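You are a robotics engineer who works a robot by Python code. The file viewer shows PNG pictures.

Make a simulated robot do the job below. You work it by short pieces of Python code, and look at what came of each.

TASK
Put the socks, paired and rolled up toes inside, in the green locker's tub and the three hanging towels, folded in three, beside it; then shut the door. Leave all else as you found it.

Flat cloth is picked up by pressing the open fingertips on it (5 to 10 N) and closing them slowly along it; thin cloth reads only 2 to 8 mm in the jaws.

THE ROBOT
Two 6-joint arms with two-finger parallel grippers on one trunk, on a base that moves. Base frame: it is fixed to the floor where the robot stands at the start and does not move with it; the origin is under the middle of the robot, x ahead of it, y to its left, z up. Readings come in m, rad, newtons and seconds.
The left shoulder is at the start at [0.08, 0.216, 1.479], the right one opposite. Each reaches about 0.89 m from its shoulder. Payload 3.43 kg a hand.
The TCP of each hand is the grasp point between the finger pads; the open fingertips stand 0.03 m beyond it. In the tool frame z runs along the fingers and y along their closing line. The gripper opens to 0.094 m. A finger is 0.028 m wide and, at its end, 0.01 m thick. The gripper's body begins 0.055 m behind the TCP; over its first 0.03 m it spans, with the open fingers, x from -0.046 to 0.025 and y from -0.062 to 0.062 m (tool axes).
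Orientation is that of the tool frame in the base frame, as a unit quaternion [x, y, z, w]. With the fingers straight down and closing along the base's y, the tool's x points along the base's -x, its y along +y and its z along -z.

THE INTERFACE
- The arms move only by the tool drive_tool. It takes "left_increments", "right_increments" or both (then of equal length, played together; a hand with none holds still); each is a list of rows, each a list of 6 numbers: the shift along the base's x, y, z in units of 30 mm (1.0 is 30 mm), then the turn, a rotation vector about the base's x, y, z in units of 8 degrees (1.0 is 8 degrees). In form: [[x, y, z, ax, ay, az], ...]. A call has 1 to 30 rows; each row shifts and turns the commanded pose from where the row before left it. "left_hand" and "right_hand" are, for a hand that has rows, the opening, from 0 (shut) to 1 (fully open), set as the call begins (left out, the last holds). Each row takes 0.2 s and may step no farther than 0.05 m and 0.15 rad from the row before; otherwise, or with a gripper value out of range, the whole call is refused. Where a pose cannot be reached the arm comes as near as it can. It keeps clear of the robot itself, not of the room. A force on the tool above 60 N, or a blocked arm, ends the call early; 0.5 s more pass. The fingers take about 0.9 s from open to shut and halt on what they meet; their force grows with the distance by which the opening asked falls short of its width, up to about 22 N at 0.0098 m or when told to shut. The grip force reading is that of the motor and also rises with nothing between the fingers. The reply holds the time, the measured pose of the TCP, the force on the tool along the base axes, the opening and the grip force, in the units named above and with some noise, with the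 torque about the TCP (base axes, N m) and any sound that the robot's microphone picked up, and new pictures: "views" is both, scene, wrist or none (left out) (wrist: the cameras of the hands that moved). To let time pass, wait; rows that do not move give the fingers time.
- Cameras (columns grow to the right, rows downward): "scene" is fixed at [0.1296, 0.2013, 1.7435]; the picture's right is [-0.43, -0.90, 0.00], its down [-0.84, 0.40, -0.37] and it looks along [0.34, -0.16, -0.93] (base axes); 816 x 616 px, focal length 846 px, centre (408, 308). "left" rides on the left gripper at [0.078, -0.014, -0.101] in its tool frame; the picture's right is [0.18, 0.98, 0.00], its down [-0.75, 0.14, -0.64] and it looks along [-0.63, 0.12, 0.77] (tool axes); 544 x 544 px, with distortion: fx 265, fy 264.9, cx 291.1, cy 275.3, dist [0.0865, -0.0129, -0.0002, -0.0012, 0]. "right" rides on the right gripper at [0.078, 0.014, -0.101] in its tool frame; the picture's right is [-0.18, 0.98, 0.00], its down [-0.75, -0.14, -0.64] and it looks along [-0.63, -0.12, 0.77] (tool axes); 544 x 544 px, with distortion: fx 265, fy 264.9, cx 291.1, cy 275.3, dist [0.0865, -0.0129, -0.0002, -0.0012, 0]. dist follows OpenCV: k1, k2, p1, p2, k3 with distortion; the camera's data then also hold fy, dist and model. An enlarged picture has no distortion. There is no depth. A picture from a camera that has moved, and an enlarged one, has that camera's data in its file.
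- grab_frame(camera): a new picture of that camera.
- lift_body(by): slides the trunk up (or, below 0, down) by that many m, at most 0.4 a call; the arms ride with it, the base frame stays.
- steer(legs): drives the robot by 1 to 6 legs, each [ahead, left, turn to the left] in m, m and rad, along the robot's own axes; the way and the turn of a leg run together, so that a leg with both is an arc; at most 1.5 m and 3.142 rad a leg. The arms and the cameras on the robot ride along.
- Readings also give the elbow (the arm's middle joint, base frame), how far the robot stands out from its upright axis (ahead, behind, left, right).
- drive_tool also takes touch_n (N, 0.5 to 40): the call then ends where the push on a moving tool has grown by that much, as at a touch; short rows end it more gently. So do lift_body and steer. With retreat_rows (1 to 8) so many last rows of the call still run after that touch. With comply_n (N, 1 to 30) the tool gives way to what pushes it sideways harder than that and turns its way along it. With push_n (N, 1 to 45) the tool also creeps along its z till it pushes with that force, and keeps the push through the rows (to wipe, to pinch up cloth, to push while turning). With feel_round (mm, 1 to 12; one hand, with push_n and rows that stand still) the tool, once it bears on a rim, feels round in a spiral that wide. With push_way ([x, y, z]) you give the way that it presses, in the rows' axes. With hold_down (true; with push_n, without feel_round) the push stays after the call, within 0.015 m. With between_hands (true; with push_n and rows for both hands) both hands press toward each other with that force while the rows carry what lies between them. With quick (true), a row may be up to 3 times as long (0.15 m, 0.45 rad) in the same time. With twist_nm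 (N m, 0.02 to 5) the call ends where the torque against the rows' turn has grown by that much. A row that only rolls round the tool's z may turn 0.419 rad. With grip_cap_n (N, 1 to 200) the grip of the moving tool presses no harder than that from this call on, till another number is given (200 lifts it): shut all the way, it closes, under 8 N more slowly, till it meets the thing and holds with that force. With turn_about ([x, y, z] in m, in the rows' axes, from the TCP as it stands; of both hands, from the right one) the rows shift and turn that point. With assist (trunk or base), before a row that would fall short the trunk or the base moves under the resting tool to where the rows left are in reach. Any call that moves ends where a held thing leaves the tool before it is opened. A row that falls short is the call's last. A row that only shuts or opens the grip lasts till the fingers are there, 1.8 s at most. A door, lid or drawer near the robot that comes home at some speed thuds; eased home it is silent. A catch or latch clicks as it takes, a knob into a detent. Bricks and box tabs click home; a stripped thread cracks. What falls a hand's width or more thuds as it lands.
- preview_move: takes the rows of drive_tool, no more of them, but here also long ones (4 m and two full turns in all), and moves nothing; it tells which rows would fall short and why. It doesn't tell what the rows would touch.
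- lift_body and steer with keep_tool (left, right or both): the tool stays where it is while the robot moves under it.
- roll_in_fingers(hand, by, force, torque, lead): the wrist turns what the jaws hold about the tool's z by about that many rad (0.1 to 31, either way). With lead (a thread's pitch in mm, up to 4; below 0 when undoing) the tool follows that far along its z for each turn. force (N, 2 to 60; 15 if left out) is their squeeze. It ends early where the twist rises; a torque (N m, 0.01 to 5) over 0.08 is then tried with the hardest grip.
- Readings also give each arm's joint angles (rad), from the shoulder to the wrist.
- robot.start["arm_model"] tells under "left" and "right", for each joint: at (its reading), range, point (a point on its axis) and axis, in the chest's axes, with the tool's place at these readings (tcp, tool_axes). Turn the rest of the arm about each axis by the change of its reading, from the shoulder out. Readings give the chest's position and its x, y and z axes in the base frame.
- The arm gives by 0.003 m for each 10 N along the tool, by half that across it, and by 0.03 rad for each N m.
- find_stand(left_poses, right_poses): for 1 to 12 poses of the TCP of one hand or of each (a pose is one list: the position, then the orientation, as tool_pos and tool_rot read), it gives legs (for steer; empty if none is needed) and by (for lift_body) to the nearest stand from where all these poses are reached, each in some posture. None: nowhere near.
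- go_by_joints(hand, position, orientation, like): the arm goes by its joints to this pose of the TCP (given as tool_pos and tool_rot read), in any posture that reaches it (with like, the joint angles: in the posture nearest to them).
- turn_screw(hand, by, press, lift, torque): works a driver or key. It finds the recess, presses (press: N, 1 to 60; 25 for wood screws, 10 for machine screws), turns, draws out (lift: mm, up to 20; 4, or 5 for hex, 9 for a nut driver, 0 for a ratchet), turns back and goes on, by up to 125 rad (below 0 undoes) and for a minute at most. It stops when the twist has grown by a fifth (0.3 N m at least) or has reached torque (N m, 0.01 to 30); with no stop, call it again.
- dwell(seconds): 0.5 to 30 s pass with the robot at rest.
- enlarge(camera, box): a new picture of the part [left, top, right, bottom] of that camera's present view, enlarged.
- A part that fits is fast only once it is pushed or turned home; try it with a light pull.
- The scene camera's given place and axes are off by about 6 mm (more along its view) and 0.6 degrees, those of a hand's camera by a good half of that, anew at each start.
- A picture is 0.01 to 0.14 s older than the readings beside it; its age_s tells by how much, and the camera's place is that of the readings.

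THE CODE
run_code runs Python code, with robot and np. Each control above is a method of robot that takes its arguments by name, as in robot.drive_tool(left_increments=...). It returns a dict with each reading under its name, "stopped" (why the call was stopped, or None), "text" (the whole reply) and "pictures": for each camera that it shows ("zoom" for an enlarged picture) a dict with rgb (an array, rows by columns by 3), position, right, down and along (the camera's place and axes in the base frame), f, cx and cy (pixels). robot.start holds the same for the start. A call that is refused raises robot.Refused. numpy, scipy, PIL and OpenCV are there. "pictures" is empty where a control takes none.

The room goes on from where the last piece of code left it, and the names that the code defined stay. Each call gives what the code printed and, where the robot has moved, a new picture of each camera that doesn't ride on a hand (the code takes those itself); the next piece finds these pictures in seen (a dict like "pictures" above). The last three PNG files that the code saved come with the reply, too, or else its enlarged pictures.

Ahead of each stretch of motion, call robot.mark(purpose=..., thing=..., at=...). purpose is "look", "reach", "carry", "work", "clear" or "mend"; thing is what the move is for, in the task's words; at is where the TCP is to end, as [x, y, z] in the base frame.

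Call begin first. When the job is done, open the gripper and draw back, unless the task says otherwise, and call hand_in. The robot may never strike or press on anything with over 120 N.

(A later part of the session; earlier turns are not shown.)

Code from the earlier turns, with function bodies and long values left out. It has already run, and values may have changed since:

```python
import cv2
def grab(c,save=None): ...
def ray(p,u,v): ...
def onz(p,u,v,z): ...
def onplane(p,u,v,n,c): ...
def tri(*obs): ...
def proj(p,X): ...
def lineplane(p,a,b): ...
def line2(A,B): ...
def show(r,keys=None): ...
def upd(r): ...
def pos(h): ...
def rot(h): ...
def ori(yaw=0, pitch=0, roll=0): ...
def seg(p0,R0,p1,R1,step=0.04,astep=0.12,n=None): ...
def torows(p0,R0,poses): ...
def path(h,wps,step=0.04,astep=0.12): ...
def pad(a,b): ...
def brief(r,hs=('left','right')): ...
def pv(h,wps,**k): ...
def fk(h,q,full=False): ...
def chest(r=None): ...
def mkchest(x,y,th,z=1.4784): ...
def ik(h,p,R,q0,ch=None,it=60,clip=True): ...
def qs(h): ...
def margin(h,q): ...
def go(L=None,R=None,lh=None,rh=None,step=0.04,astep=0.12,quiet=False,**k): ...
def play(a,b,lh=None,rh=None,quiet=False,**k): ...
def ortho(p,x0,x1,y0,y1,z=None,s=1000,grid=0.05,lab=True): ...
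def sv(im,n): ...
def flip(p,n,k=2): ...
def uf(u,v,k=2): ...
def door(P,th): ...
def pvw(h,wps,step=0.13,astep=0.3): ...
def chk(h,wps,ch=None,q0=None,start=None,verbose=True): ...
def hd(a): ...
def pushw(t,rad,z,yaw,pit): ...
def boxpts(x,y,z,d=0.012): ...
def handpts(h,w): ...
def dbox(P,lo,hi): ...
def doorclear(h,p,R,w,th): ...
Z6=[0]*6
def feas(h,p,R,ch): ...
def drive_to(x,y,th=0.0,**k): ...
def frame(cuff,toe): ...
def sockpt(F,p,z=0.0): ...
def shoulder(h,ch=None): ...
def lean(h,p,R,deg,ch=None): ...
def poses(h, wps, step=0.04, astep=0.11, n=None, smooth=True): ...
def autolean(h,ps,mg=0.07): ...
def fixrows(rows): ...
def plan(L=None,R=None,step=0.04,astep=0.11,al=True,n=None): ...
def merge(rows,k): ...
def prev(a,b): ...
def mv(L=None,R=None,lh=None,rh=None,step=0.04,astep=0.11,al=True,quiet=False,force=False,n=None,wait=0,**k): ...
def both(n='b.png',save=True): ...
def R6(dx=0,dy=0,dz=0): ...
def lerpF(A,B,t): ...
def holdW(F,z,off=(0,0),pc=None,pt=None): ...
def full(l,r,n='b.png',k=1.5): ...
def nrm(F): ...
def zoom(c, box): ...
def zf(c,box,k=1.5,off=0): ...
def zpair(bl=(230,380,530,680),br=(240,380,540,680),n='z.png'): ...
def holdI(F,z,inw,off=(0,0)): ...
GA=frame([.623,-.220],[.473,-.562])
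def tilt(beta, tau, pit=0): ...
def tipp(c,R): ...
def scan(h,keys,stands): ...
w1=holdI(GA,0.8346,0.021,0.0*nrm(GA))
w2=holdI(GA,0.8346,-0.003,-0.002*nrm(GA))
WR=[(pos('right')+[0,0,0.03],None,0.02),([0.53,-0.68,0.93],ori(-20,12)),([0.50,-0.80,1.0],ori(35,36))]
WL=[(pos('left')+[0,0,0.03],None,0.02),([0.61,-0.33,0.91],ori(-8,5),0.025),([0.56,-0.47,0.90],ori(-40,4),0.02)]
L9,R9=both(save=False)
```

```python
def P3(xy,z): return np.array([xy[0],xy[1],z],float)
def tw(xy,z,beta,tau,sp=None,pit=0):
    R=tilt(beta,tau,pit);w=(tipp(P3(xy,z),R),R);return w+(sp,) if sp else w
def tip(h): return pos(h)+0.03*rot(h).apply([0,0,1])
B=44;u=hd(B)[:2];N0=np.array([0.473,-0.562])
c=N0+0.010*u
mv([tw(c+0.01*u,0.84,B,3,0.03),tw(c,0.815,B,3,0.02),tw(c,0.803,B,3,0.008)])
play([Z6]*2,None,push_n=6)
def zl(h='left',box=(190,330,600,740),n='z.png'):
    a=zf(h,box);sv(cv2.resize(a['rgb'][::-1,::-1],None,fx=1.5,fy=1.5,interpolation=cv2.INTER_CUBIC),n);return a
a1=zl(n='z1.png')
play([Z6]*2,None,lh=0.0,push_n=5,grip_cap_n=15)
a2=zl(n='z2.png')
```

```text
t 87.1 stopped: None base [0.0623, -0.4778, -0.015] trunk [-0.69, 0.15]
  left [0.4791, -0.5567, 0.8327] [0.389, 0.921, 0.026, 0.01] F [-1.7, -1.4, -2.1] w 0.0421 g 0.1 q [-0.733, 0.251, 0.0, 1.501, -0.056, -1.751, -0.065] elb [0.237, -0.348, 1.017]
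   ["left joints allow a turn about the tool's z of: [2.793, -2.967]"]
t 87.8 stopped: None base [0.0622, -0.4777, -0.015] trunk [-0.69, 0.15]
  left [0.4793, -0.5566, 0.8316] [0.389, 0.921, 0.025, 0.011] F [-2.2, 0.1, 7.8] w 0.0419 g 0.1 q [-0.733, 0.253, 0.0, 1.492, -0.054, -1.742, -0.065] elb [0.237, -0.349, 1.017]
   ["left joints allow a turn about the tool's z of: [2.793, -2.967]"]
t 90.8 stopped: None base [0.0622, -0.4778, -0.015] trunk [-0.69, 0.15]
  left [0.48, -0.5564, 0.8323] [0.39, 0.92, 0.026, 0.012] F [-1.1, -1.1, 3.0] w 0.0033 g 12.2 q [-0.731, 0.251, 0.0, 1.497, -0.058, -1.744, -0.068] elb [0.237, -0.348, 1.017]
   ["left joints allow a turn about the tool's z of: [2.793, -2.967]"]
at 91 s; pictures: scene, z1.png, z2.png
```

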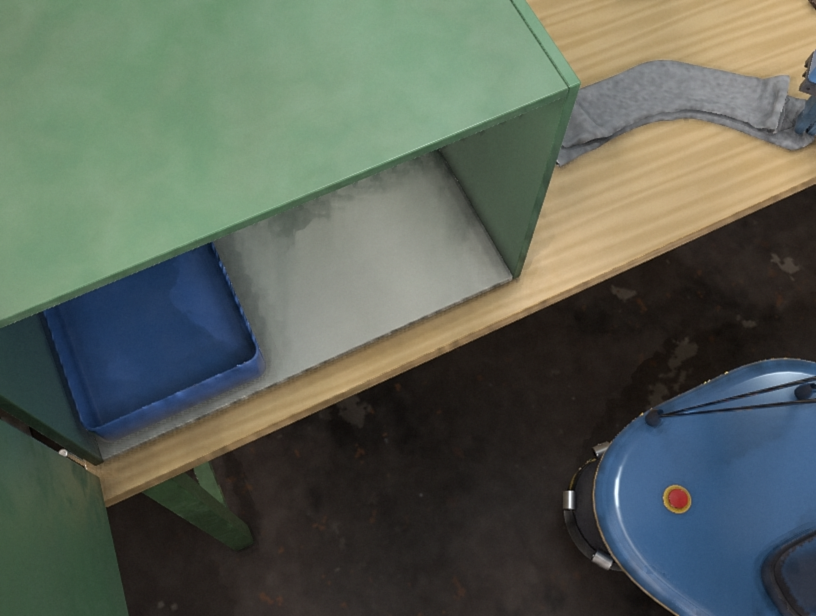

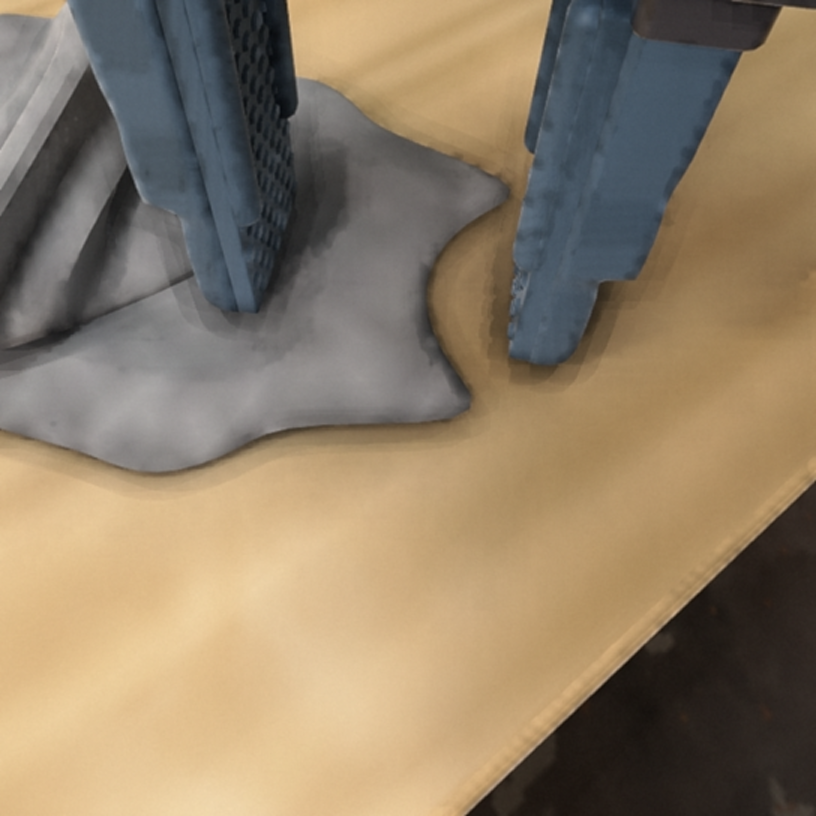

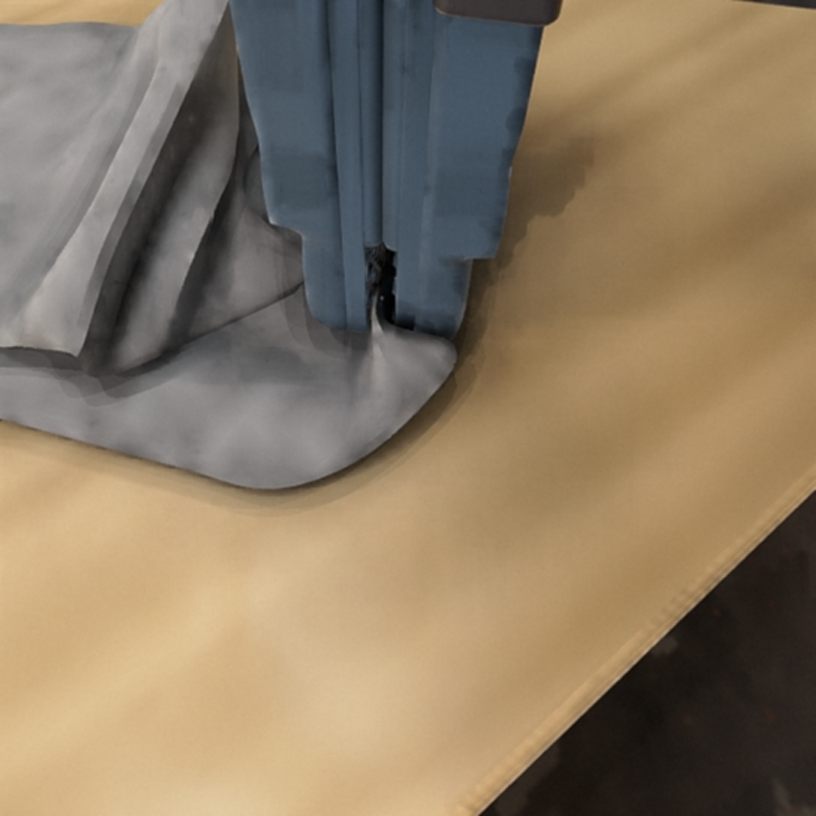

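```python
c=tip('left')[:2]
robot.mark(purpose='work',thing='the grey socks (roll them up from the toes)',at=list(tw(c+0.062*u,0.822,B,-48)[0]))
W=[tw(c+s*u,z,B,t,0.012) for s,z,t in [(0.007,0.822,-8),(0.027,0.837,-24),(0.05,0.834,-39),(0.062,0.823,-48)]]
chk('left',W)
mv(W,al=False,astep=0.1)
a1=zl(n='z1.png');R9=grab('right');flip(R9,'r.png')
```

```text
l [ 0.489 -0.547  0.852] err 0.0000 marg 0.19 j5 dq 0.10 ec 0.226 q [-0.61  0.28  1.52  0.14 -1.82 -0.14] elb [ 0.25 -0.34  1.02] wr [ 0.51 -0.53  1.05]
l [ 0.509 -0.528  0.864] err 0.0000 marg 0.12 j5 dq 0.09 ec 0.244 q [-0.44  0.34  1.42  0.41 -1.88 -0.25] elb [ 0.28 -0.33  1.03] wr [ 0.57 -0.47  1.05]
l [ 0.531 -0.507  0.857] err 0.0000 marg 0.11 j5 dq 0.10 ec 0.277 q [-0.3   0.43  1.16  0.62 -1.89 -0.38] elb [ 0.32 -0.32  1.05] wr [ 0.62 -0.42  1.02]
l [ 0.542 -0.497  0.843] err 0.0000 marg 0.13 j5 dq 0.15 ec 0.317 q [-0.24  0.53  0.88  0.72 -1.86 -0.5 ] elb [ 0.35 -0.32  1.07] wr [ 0.65 -0.39  0.98]
t 93.5 stopped: None base [0.0622, -0.4778, -0.015] trunk [-0.69, 0.15]
  left [0.5409, -0.4962, 0.8404] [0.354, 0.842, -0.374, -0.162] F [-2.7, -1.5, -2.1] w 0.003 g 13.2 q [-0.234, 0.531, 0.0, 0.878, 0.717, -1.857, -0.503] elb [0.353, -0.316, 1.065]
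   ["left joints allow a turn about the tool's z of: [2.443, -3.491]"]
at 93 s; pictures: scene, z1.png, r.png
```

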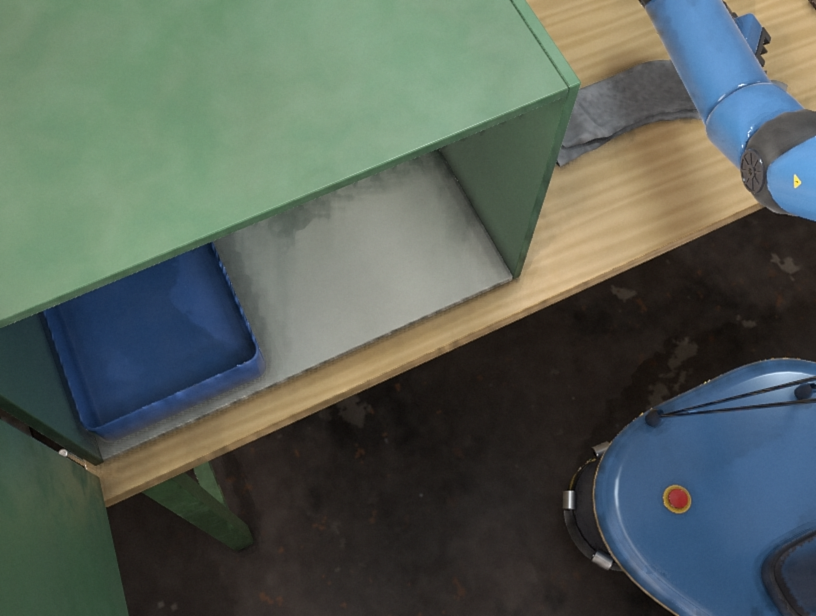

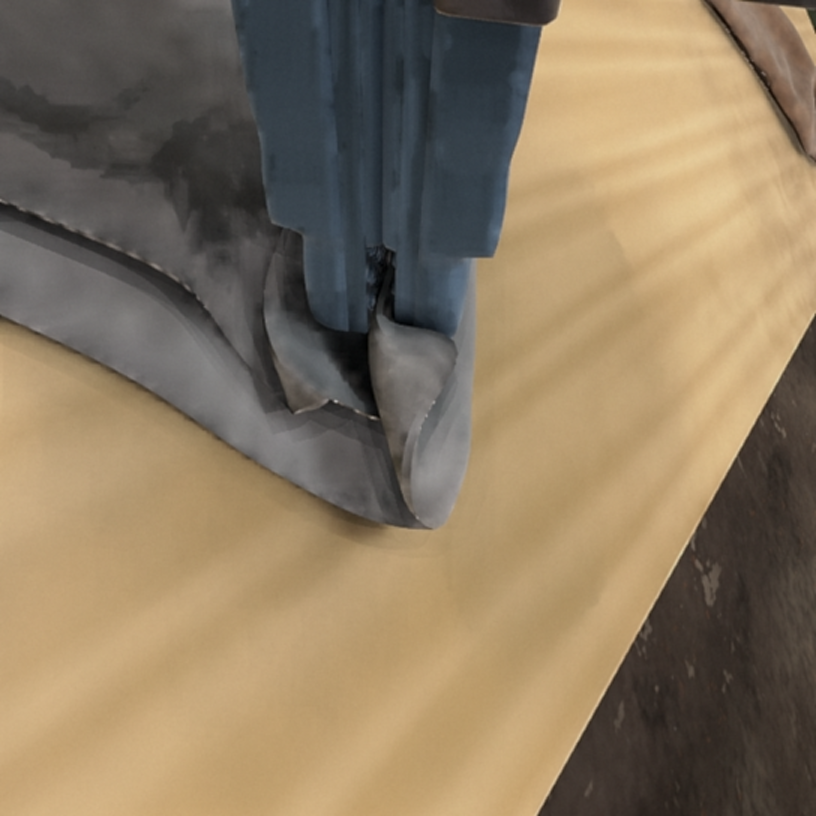

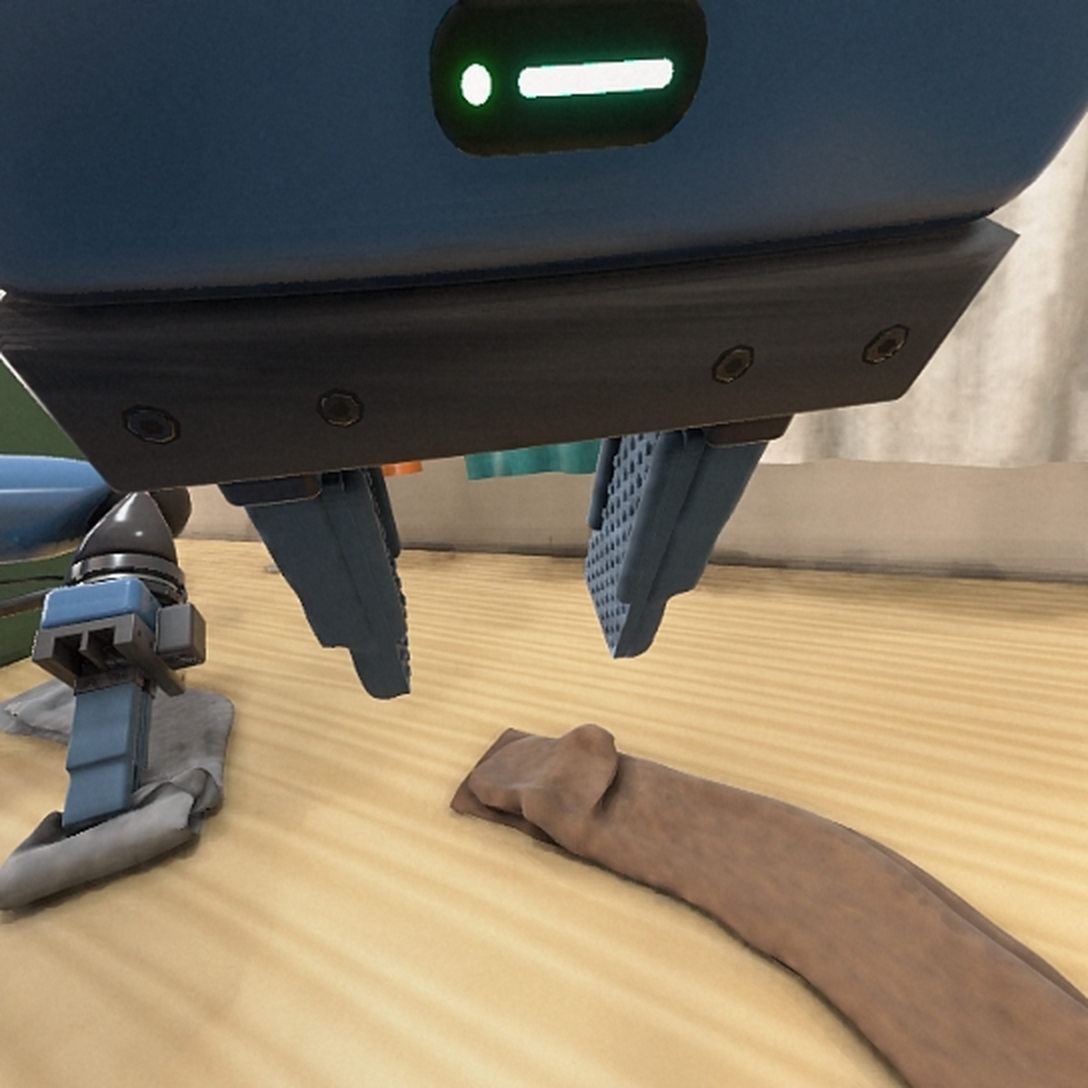

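```python
mv([tw(c+0.082*u,0.820,B,-48,0.01)],al=False,quiet=True)
play([Z6]*2,None,lh=0.15,quiet=True)
mv([tw(c+0.104*u,0.834,B,-46,0.012),tw(c+0.10*u,0.865,B,-30,0.02),tw(c+0.06*u,0.87,B,0,0.02)],al=False,lh=0.15)
a1=zl(n='z1.png',box=(130,330,610,810));L9,R9=both(save=False);a2=zl('right',box=(0,480,260,740),n='z2.png')
sv(ortho(L9,0.42,0.72,-0.62,-0.32,z=0.812,s=2500,grid=0.02),'o1.png')
```

```text
t 97.8 stopped: None base [0.0622, -0.4778, -0.015] trunk [-0.69, 0.15]
  left [0.5228, -0.5138, 0.901] [0.39, 0.921, 0.003, 0.003] F [-1.6, -1.8, -3.9] w 0.014 g 0.0 q [-0.576, 0.305, 0.0, 1.641, -0.007, -1.941, -0.216] elb [0.264, -0.343, 1.024]
   ["left joints allow a turn about the tool's z of: [2.793, -3.142]"]
at 98 s; pictures: scene, z1.png, z2.png, o1.png
```

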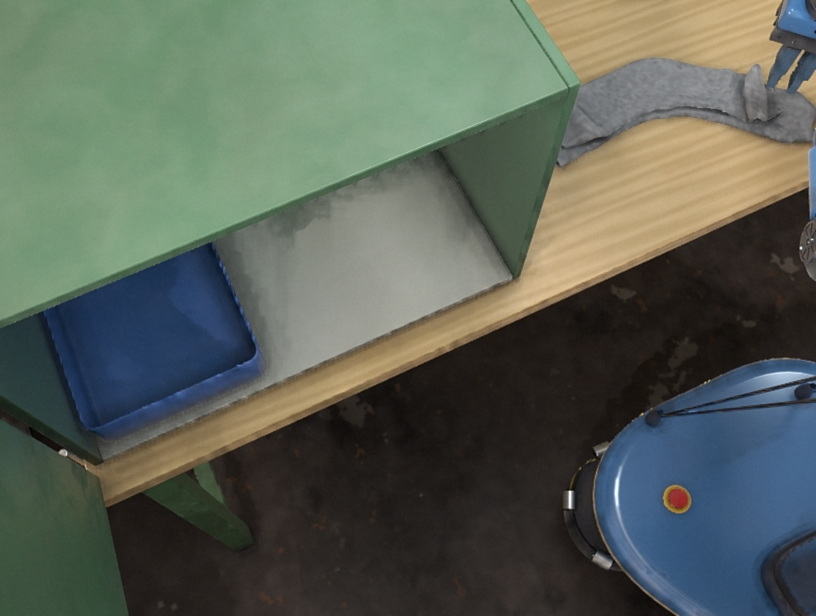

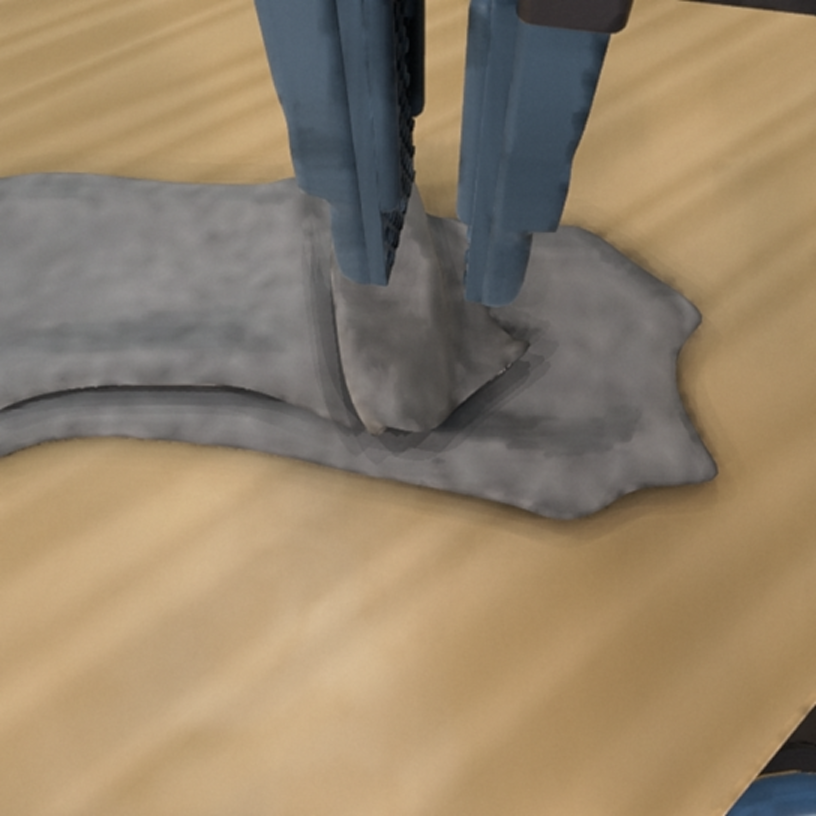

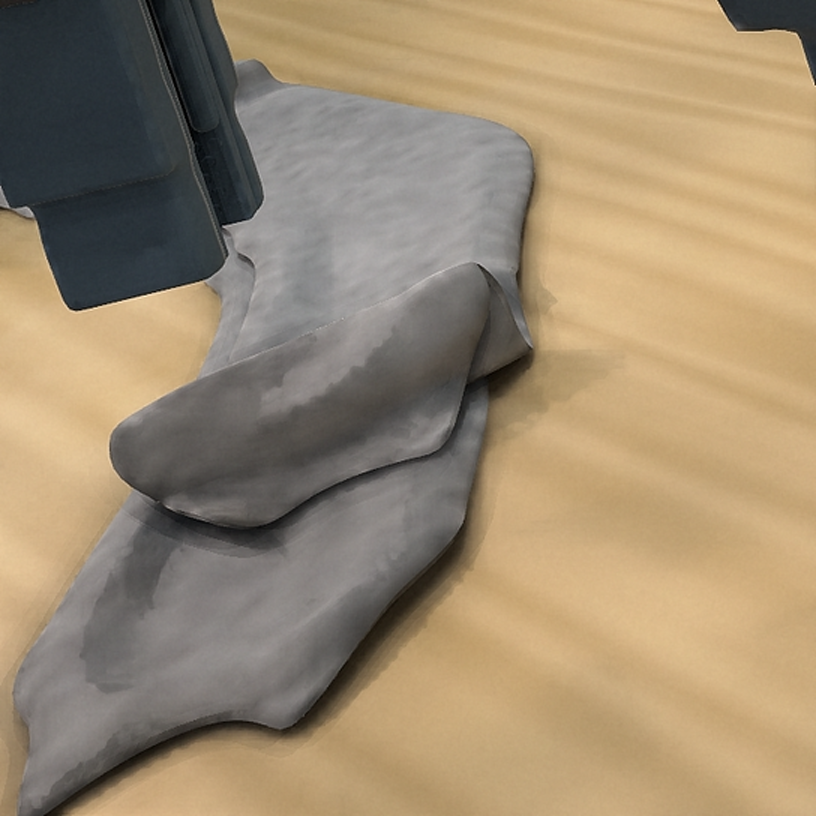

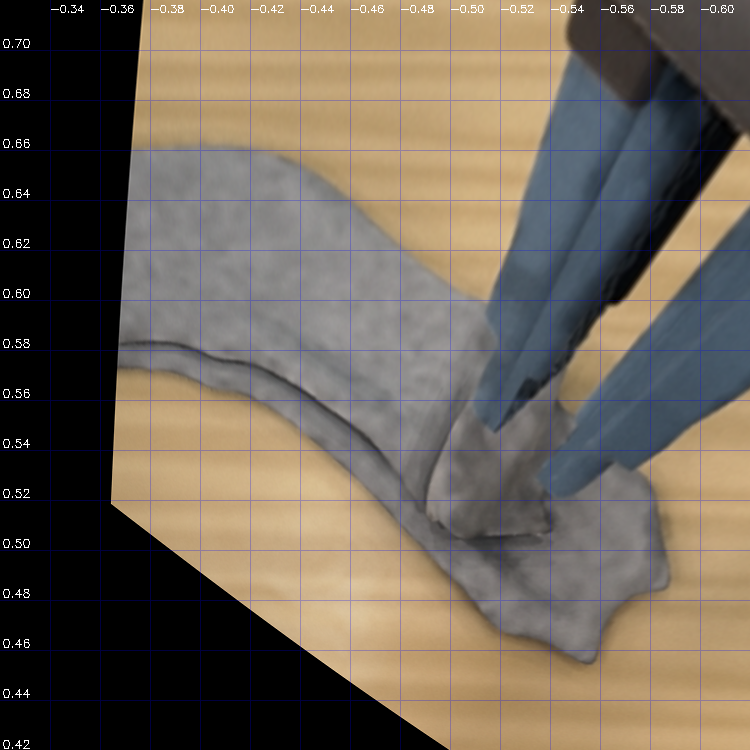

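```python
def u15(u,v): return uf(u,v,1.5)
print(tri((a1,*u15(372,425)),(a2,*u15(115,440))))
print('near tip',tri((a1,*u15(528,346)),(a2,*u15(262,526))))
print('outer top',tri((a1,*u15(412,182)),(a2,*u15(478,264))))
print('lower tips',tri((a1,*u15(716,475)),(a2,*u15(20,814))),tri((a1,*u15(701,320)),(a2,*u15(295,728))))
print('upper far tip',onz(a2,*u15(442,455),0.808),'base outer',onz(a2,*u15(531,348),0.806))
```

```text
(array([ 0.5079, -0.4903,  0.8241]), [0.003, 0.003])
near tip (array([ 0.5077, -0.54  ,  0.8122]), [0.0003, 0.0003])
outer top (array([ 0.5659, -0.5387,  0.8349]), [0.0051, 0.0051])
lower tips (array([ 0.4534, -0.5588,  0.8059]), [0.0009, 0.0009]) (array([ 0.4846, -0.5905,  0.8044]), [0.0009, 0.0009])
upper far tip [ 0.5406 -0.5554  0.808 ] base outer [ 0.5777 -0.5397  0.806 ]
at 98 s; pictures: none, as the robot has not moved
```

```python
B2=50;u2=hd(B2)[:2];c=np.array([0.536,-0.519])
robot.mark(purpose='mend',thing='the toe of the upper grey sock (lay it flat)',at=list(P3(c-0.045*u,0.85)))
mv([tw(c,0.85,B2,0,0.015),tw(c,0.817,B2,0,0.012)],lh=0.5,al=False,quiet=True,wait=1)
play([Z6],None,lh=0.0,grip_cap_n=200)
a1=zl(n='z1.png')
mv([tw(c-0.015*u,0.828,B2-2,5,0.012),tw(c-0.043*u,0.826,B,15,0.012)],al=False)
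a1=zl(n='z2.png');a2=zl('right',box=(0,500,260,760),n='z3.png')
```

```text
t 100.9 stopped: None base [0.0623, -0.4778, -0.015] trunk [-0.69, 0.15]
  left [0.5374, -0.5188, 0.8466] [0.343, 0.939, 0.0, -0.003] F [-1.1, -0.9, -2.3] w 0.0039 g 22.0 q [-0.565, 0.326, 0.0, 1.438, 0.0, -1.77, -0.122] elb [0.271, -0.346, 1.027]
   ["left joints allow a turn about the tool's z of: [2.793, -3.142]"]
t 102.4 stopped: None base [0.0623, -0.4778, -0.015] trunk [-0.69, 0.15]
  left [0.4989, -0.5547, 0.8554] [0.388, 0.912, 0.119, 0.052] F [1.0, -0.7, -2.2] w 0.0037 g 21.9 q [-0.792, 0.284, 0.0, 1.504, -0.265, -1.777, -0.058] elb [0.239, -0.362, 1.021]
   ["left joints allow a turn about the tool's z of: [2.967, -2.967]"]
at 102 s; pictures: scene, z1.png, z2.png, z3.png
```

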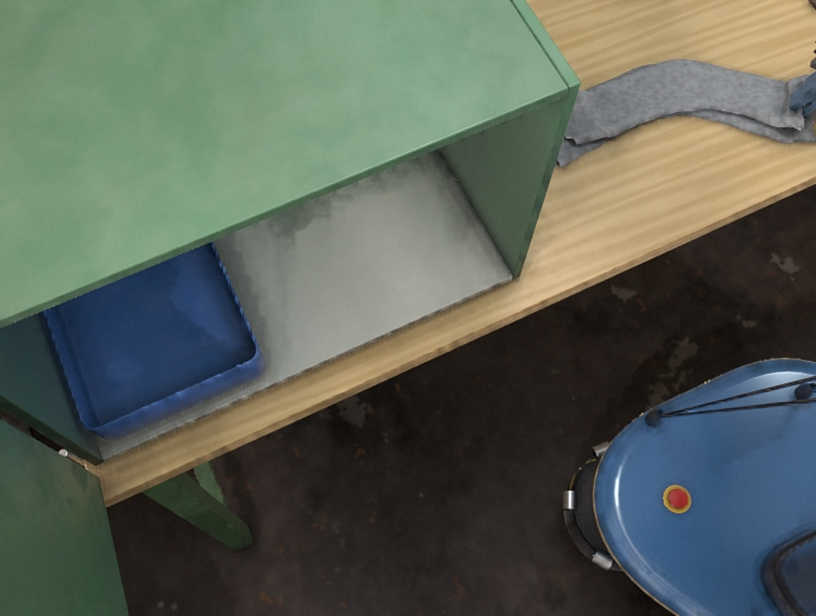

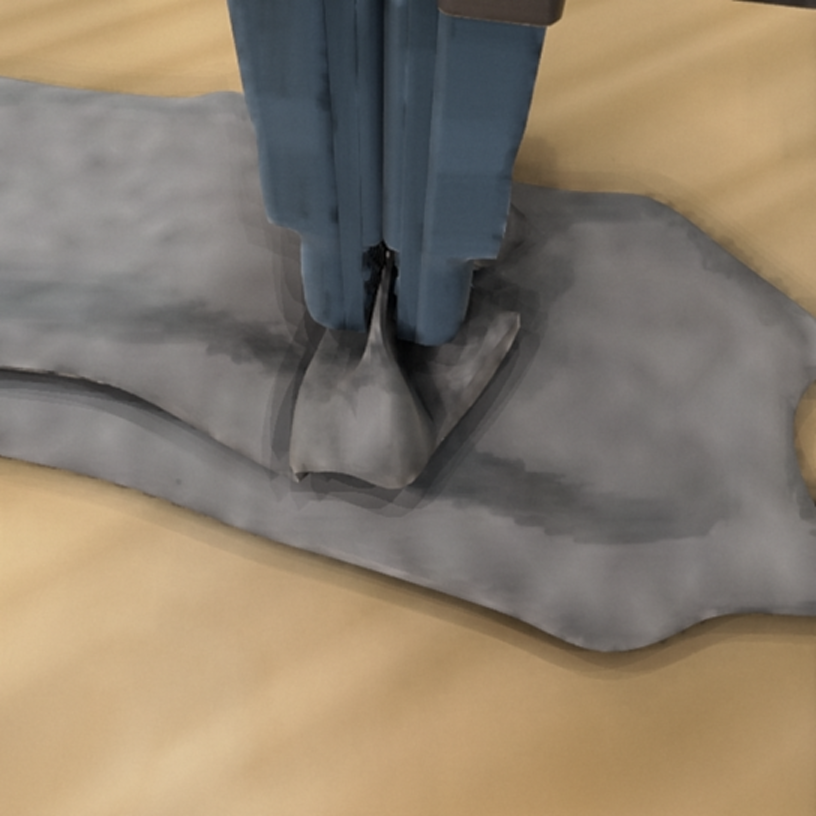

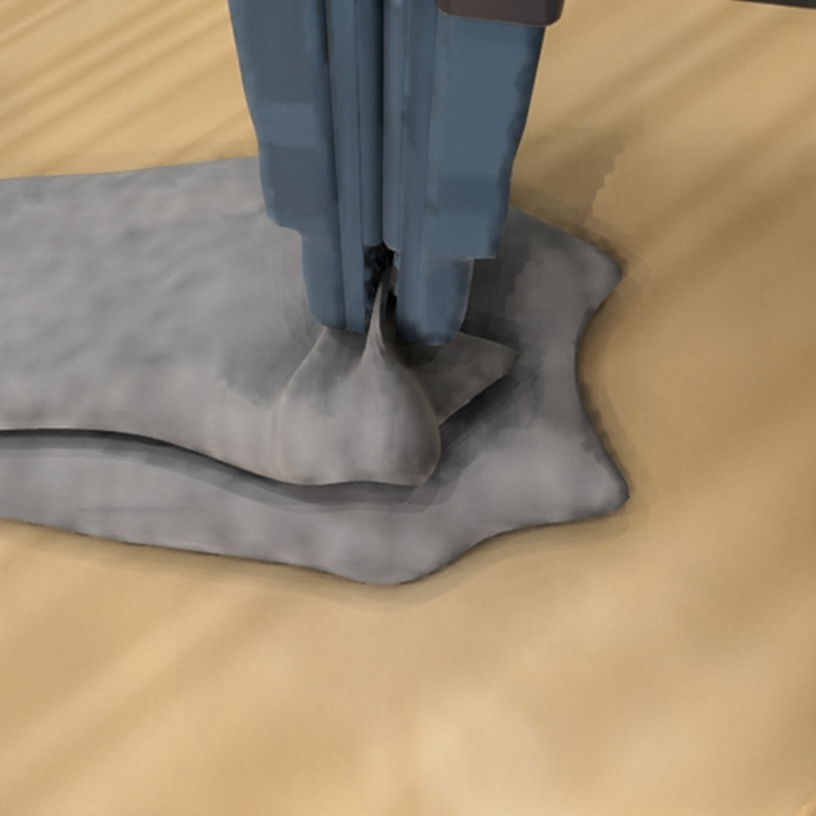

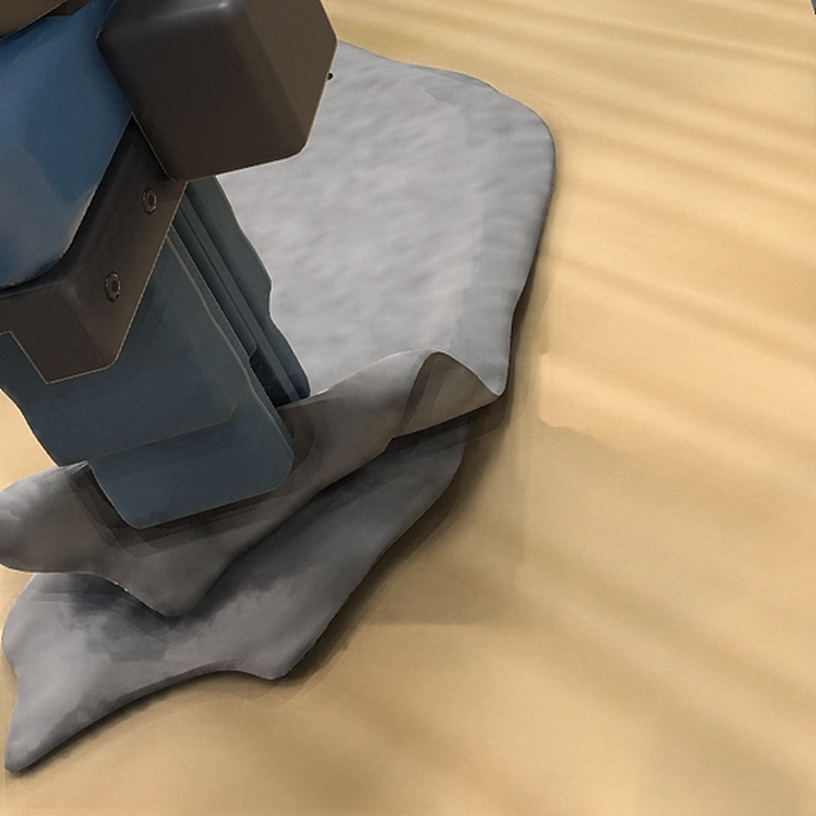

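```python
a=hd(B+90)[:2]
mv([tw(c-0.04*u+0.008*a,0.826,B,12,0.01)],al=False,quiet=True)
mv([tw(c-0.04*u+0.008*a,0.828,B,10,0.002),tw(c-0.04*u+0.008*a,0.85,B,5,0.012)],al=False,lh=0.55)
a1=zl(n='z1.png',box=(130,330,610,810));L9,R9=both(save=False);a2=zl('right',box=(0,500,260,760),n='z2.png')
sv(np.hstack([ortho(L9,0.42,0.72,-0.64,-0.36,z=0.806,s=2500,grid=0.02),ortho(grab('scene'),0.42,0.72,-0.64,-0.24,z=0.806,s=2500,grid=0.02)]),'o1.png')
```

```text
t 104.3 stopped: None base [0.0623, -0.4778, -0.015] trunk [-0.69, 0.15]
  left [0.5003, -0.5431, 0.8798] [0.39, 0.92, 0.039, 0.018] F [-0.3, -0.9, -2.8] w 0.0514 g 0.1 q [-0.693, 0.284, 0.0, 1.602, -0.089, -1.874, -0.126] elb [0.249, -0.352, 1.021]
   ["left joints allow a turn about the tool's z of: [2.793, -3.142]"]
at 105 s; pictures: scene, z1.png, z2.png, o1.png
```

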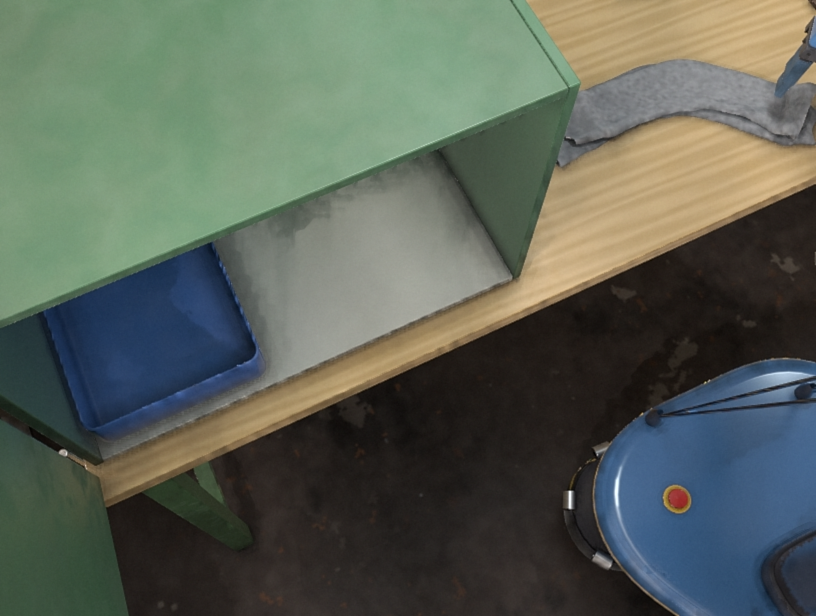

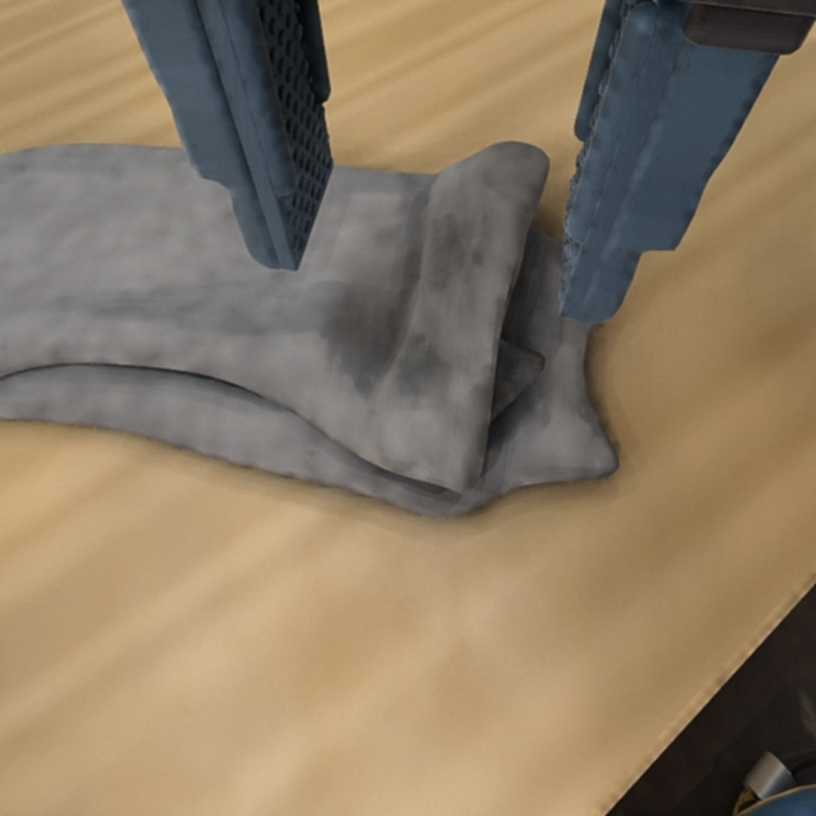

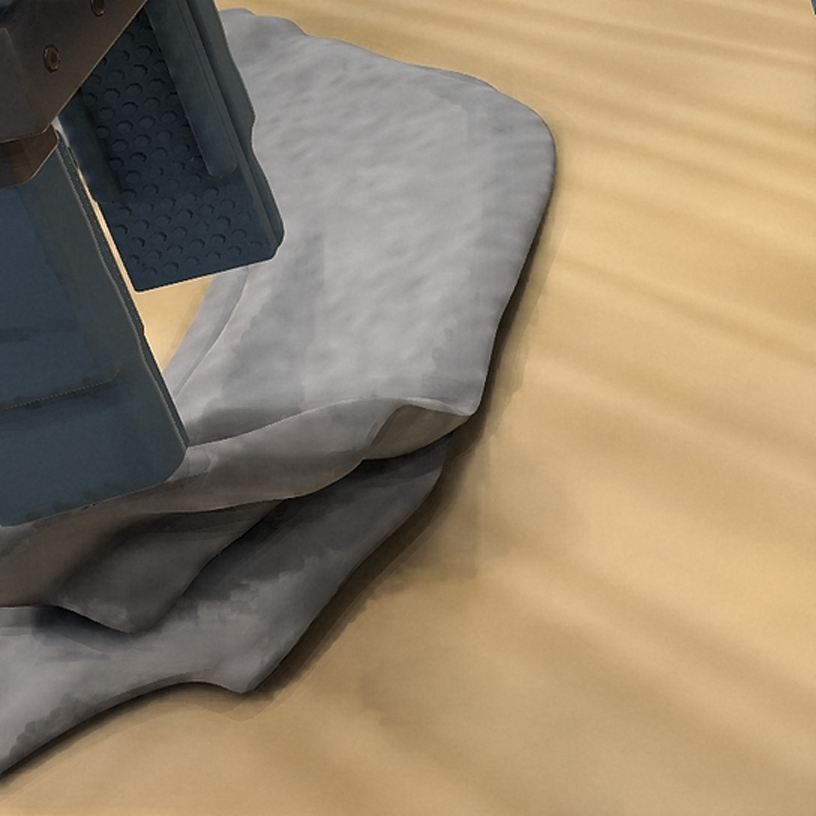

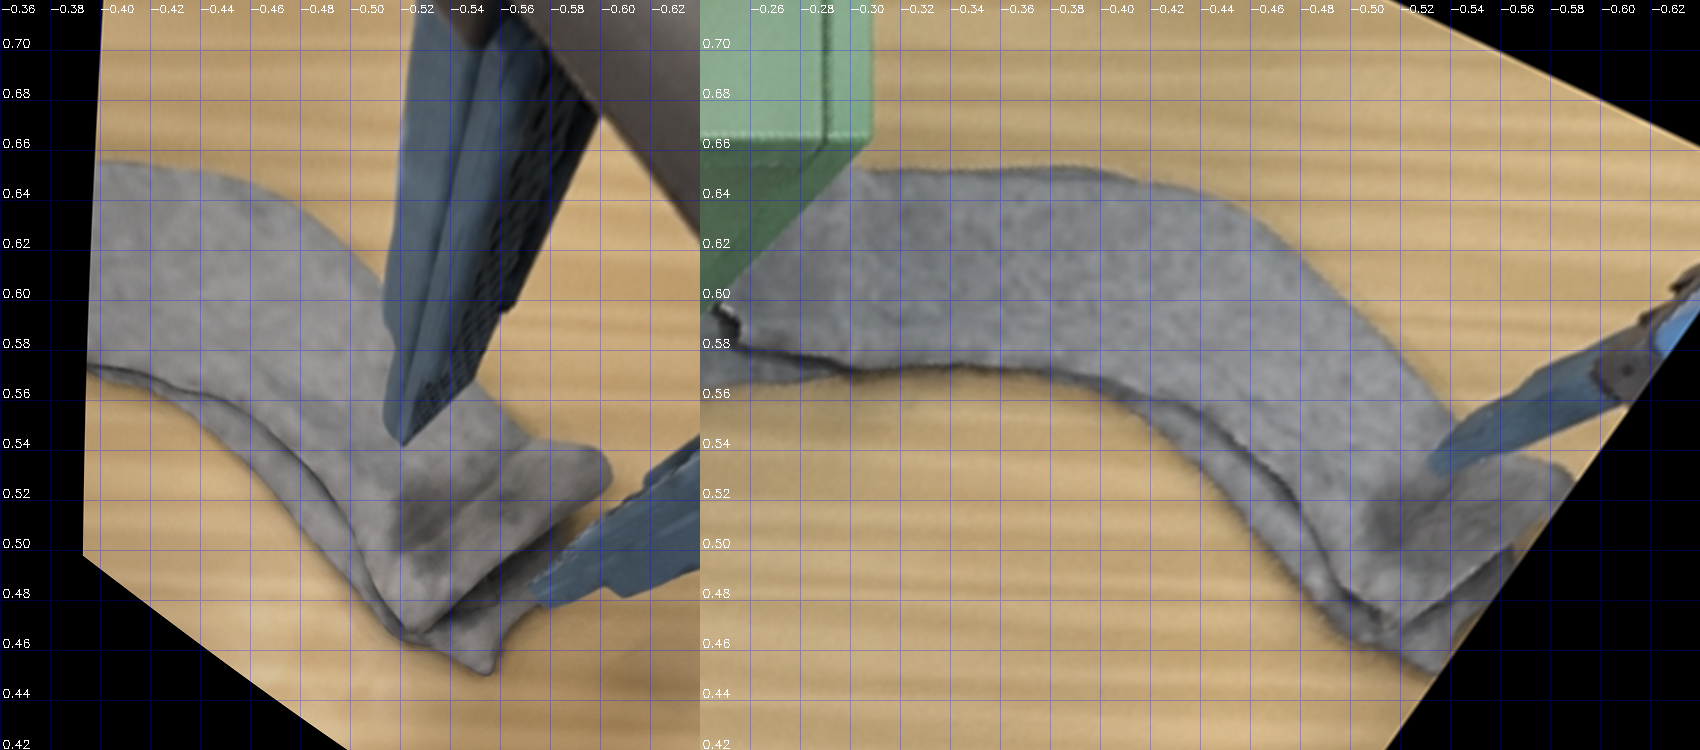

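```python
def fw(F,w,beta,tau,sp=None):
    # pose from the front fingertip's inner edge F and the opening w
    R=tilt(beta,tau);c=np.array(F,float)-w/2*R.apply([0,1,0]);o=(tipp(c,R),R);return o+(sp,) if sp else o
B=45;u=hd(B)[:2];N0=np.array([0.477,-0.566]);F=N0+0.052*u
robot.mark(purpose='reach',thing='the toes of the grey socks',at=list(fw(P3(F,0.805),0.064,B,3)[0]))
mv([fw(P3(F+0.004*u,0.83),0.064,B,3,0.015),fw(P3(F,0.8065),0.064,B,3,0.01)],lh=0.68,al=False,quiet=True)
play([Z6]*2,None,push_n=5)
a1=zl(n='z1.png')
Fz=tip('left')+0.032*rot('left').apply([0,1,0]);print(Fz)
mv([fw(Fz-[0,0,0.0003],0.008,B,9)],lh=0.0,al=False,n=3)
a1=zl(n='z2.png');a2=zl('right',box=(0,500,260,760),n='z3.png')
```

```text
t 106.3 stopped: None base [0.0623, -0.4778, -0.015] trunk [-0.69, 0.15]
  left [0.4898, -0.5528, 0.8324] [0.382, 0.924, 0.026, 0.011] F [0.7, -0.6, 5.2] w 0.0643 g 0.1 q [-0.712, 0.267, 0.0, 1.477, -0.058, -1.738, -0.073] elb [0.243, -0.35, 1.019]
   ["left joints allow a turn about the tool's z of: [2.793, -2.967]"]
[ 0.5136 -0.529   0.8043]
t 107.5 stopped: None base [0.0625, -0.4776, -0.015] trunk [-0.69, 0.15]
  left [0.5078, -0.5346, 0.8328] [0.383, 0.92, 0.072, 0.031] F [-2.0, -1.2, 4.1] w 0.0076 g 22.1 q [-0.702, 0.267, 0.0, 1.473, -0.159, -1.724, -0.101] elb [0.243, -0.3491, 1.019]
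   ["left joints allow a turn about the tool's z of: [2.793, -2.967]"]
at 108 s; pictures: scene, z1.png, z2.png, z3.png
```

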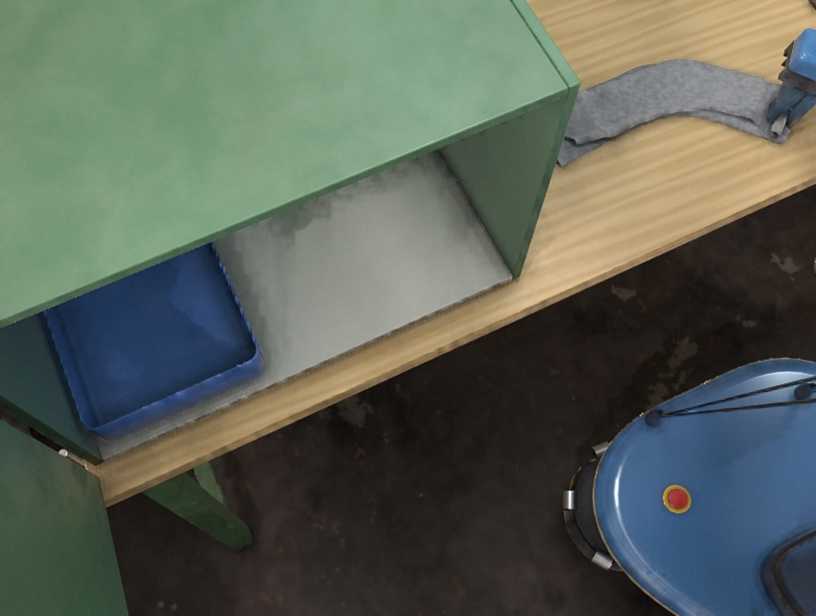

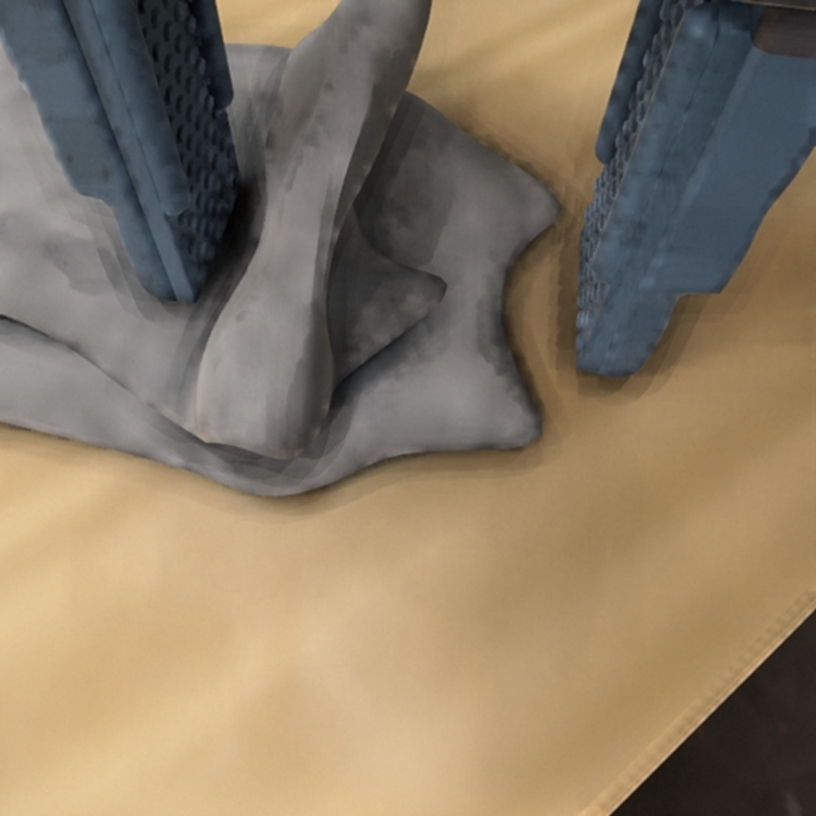

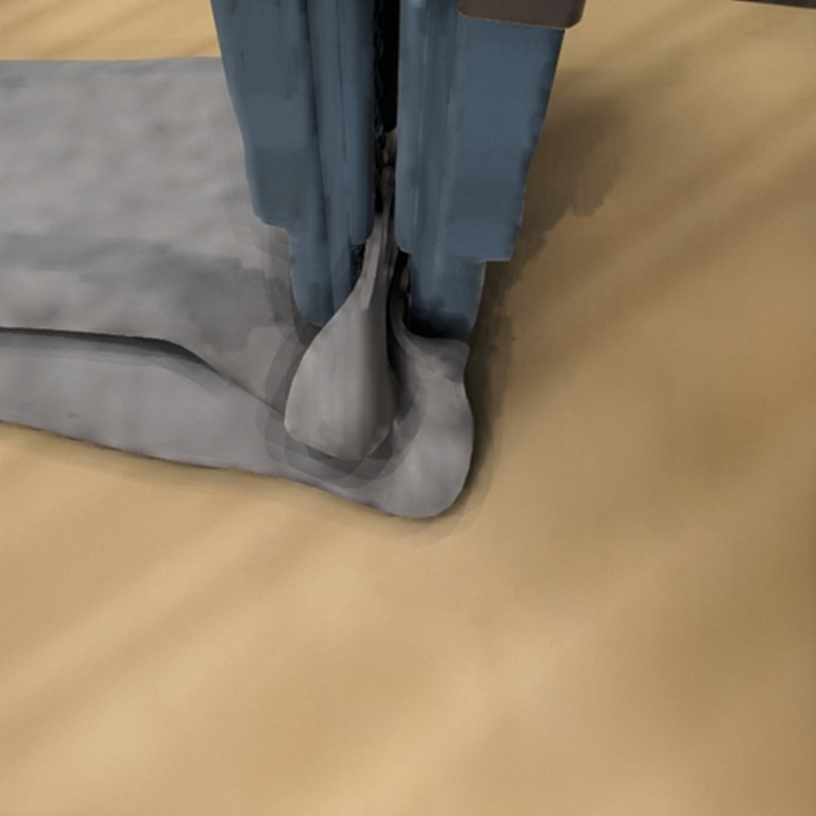

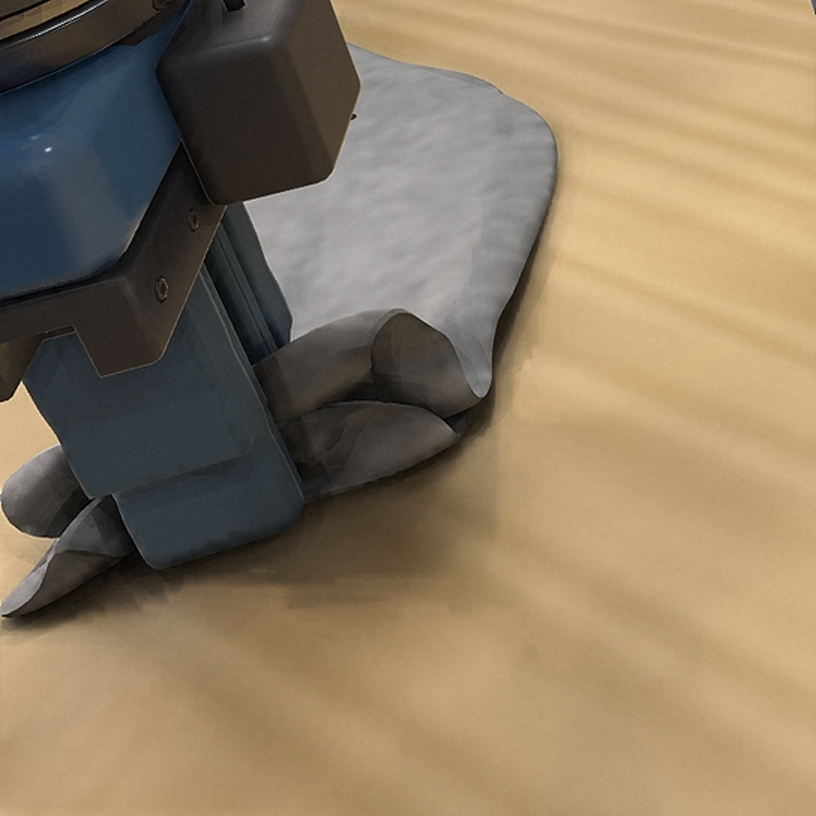

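```python
c=tip('left')[:2]
def arc(c,u,B,D,z0,z1,t0,t1,hgt=None,n=6,sp=0.016,B1=None,pit=0):
    hgt=D/2 if hgt is None else hgt;W=[]
    for i in range(1,n+1):
        f=i/n;s=D/2*(1-np.cos(np.pi*f));z=z0+(z1-z0)*f+(hgt-(z1-z0)/2)*np.sin(np.pi*f)
        W.append(tw(c+s*u,z,B if B1 is None else B+(B1-B)*f,t0+(t1-t0)*min(1,f*1.15),sp,pit))
    return W
W=arc(c,u,B,0.097,0.804,0.820,9,-46,hgt=0.045)
chk('left',W)
robot.mark(purpose='work',thing='the grey socks (roll them up from the toes)',at=list(W[-1][0]))
mv(W,al=False,astep=0.1)
a1=zl(n='z1.png');a2=zl('right',box=(0,460,260,720),n='z3.png')
```

```text
l [ 0.516 -0.526  0.855] err 0.0000 marg 0.20 j5 dq 0.09 ec 0.230 q [-0.59  0.29  1.51  0.03 -1.81 -0.18] elb [ 0.26 -0.34  1.02] wr [ 0.52 -0.52  1.06]
l [ 0.533 -0.51   0.871] err 0.0000 marg 0.13 j5 dq 0.09 ec 0.250 q [-0.47  0.34  1.48  0.21 -1.88 -0.25] elb [ 0.28 -0.33  1.03] wr [ 0.56 -0.48  1.07]
l [ 0.554 -0.489  0.877] err 0.0000 marg 0.09 j5 dq 0.09 ec 0.277 q [-0.34  0.41  1.36  0.38 -1.92 -0.33] elb [ 0.31 -0.32  1.04] wr [ 0.61 -0.43  1.07]
l [ 0.574 -0.468  0.872] err 0.0000 marg 0.09 j5 dq 0.12 ec 0.308 q [-0.23  0.5   1.14  0.52 -1.92 -0.43] elb [ 0.34 -0.31  1.06] wr [ 0.65 -0.39  1.04]
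l [ 0.59  -0.453  0.858] err 0.0001 marg 0.11 j5 dq 0.20 ec 0.345 q [-0.15  0.63  0.79  0.63 -1.87 -0.57] elb [ 0.39 -0.3   1.09] wr [ 0.69 -0.35  1.01]
l [ 0.595 -0.447  0.841] err 0.0000 marg 0.23 j5 dq 0.25 ec 0.390 q [-0.13  0.73  0.54  0.63 -1.78 -0.67] elb [ 0.41 -0.3   1.11] wr [ 0.7  -0.34  0.98]
t 110.4 stopped: None base [0.0623, -0.4778, -0.015] trunk [-0.69, 0.15]
  left [0.5952, -0.4484, 0.8374] [0.351, 0.85, -0.362, -0.154] F [-3.8, -0.9, -0.2] w 0.0073 g 22.0 q [-0.134, 0.756, 0.0, 0.475, 0.625, -1.754, -0.689] elb [0.4171, -0.303, 1.12]
   ["left joints allow a turn about the tool's z of: [2.269, -3.665]"]
at 110 s; pictures: scene, z1.png, z3.png
```

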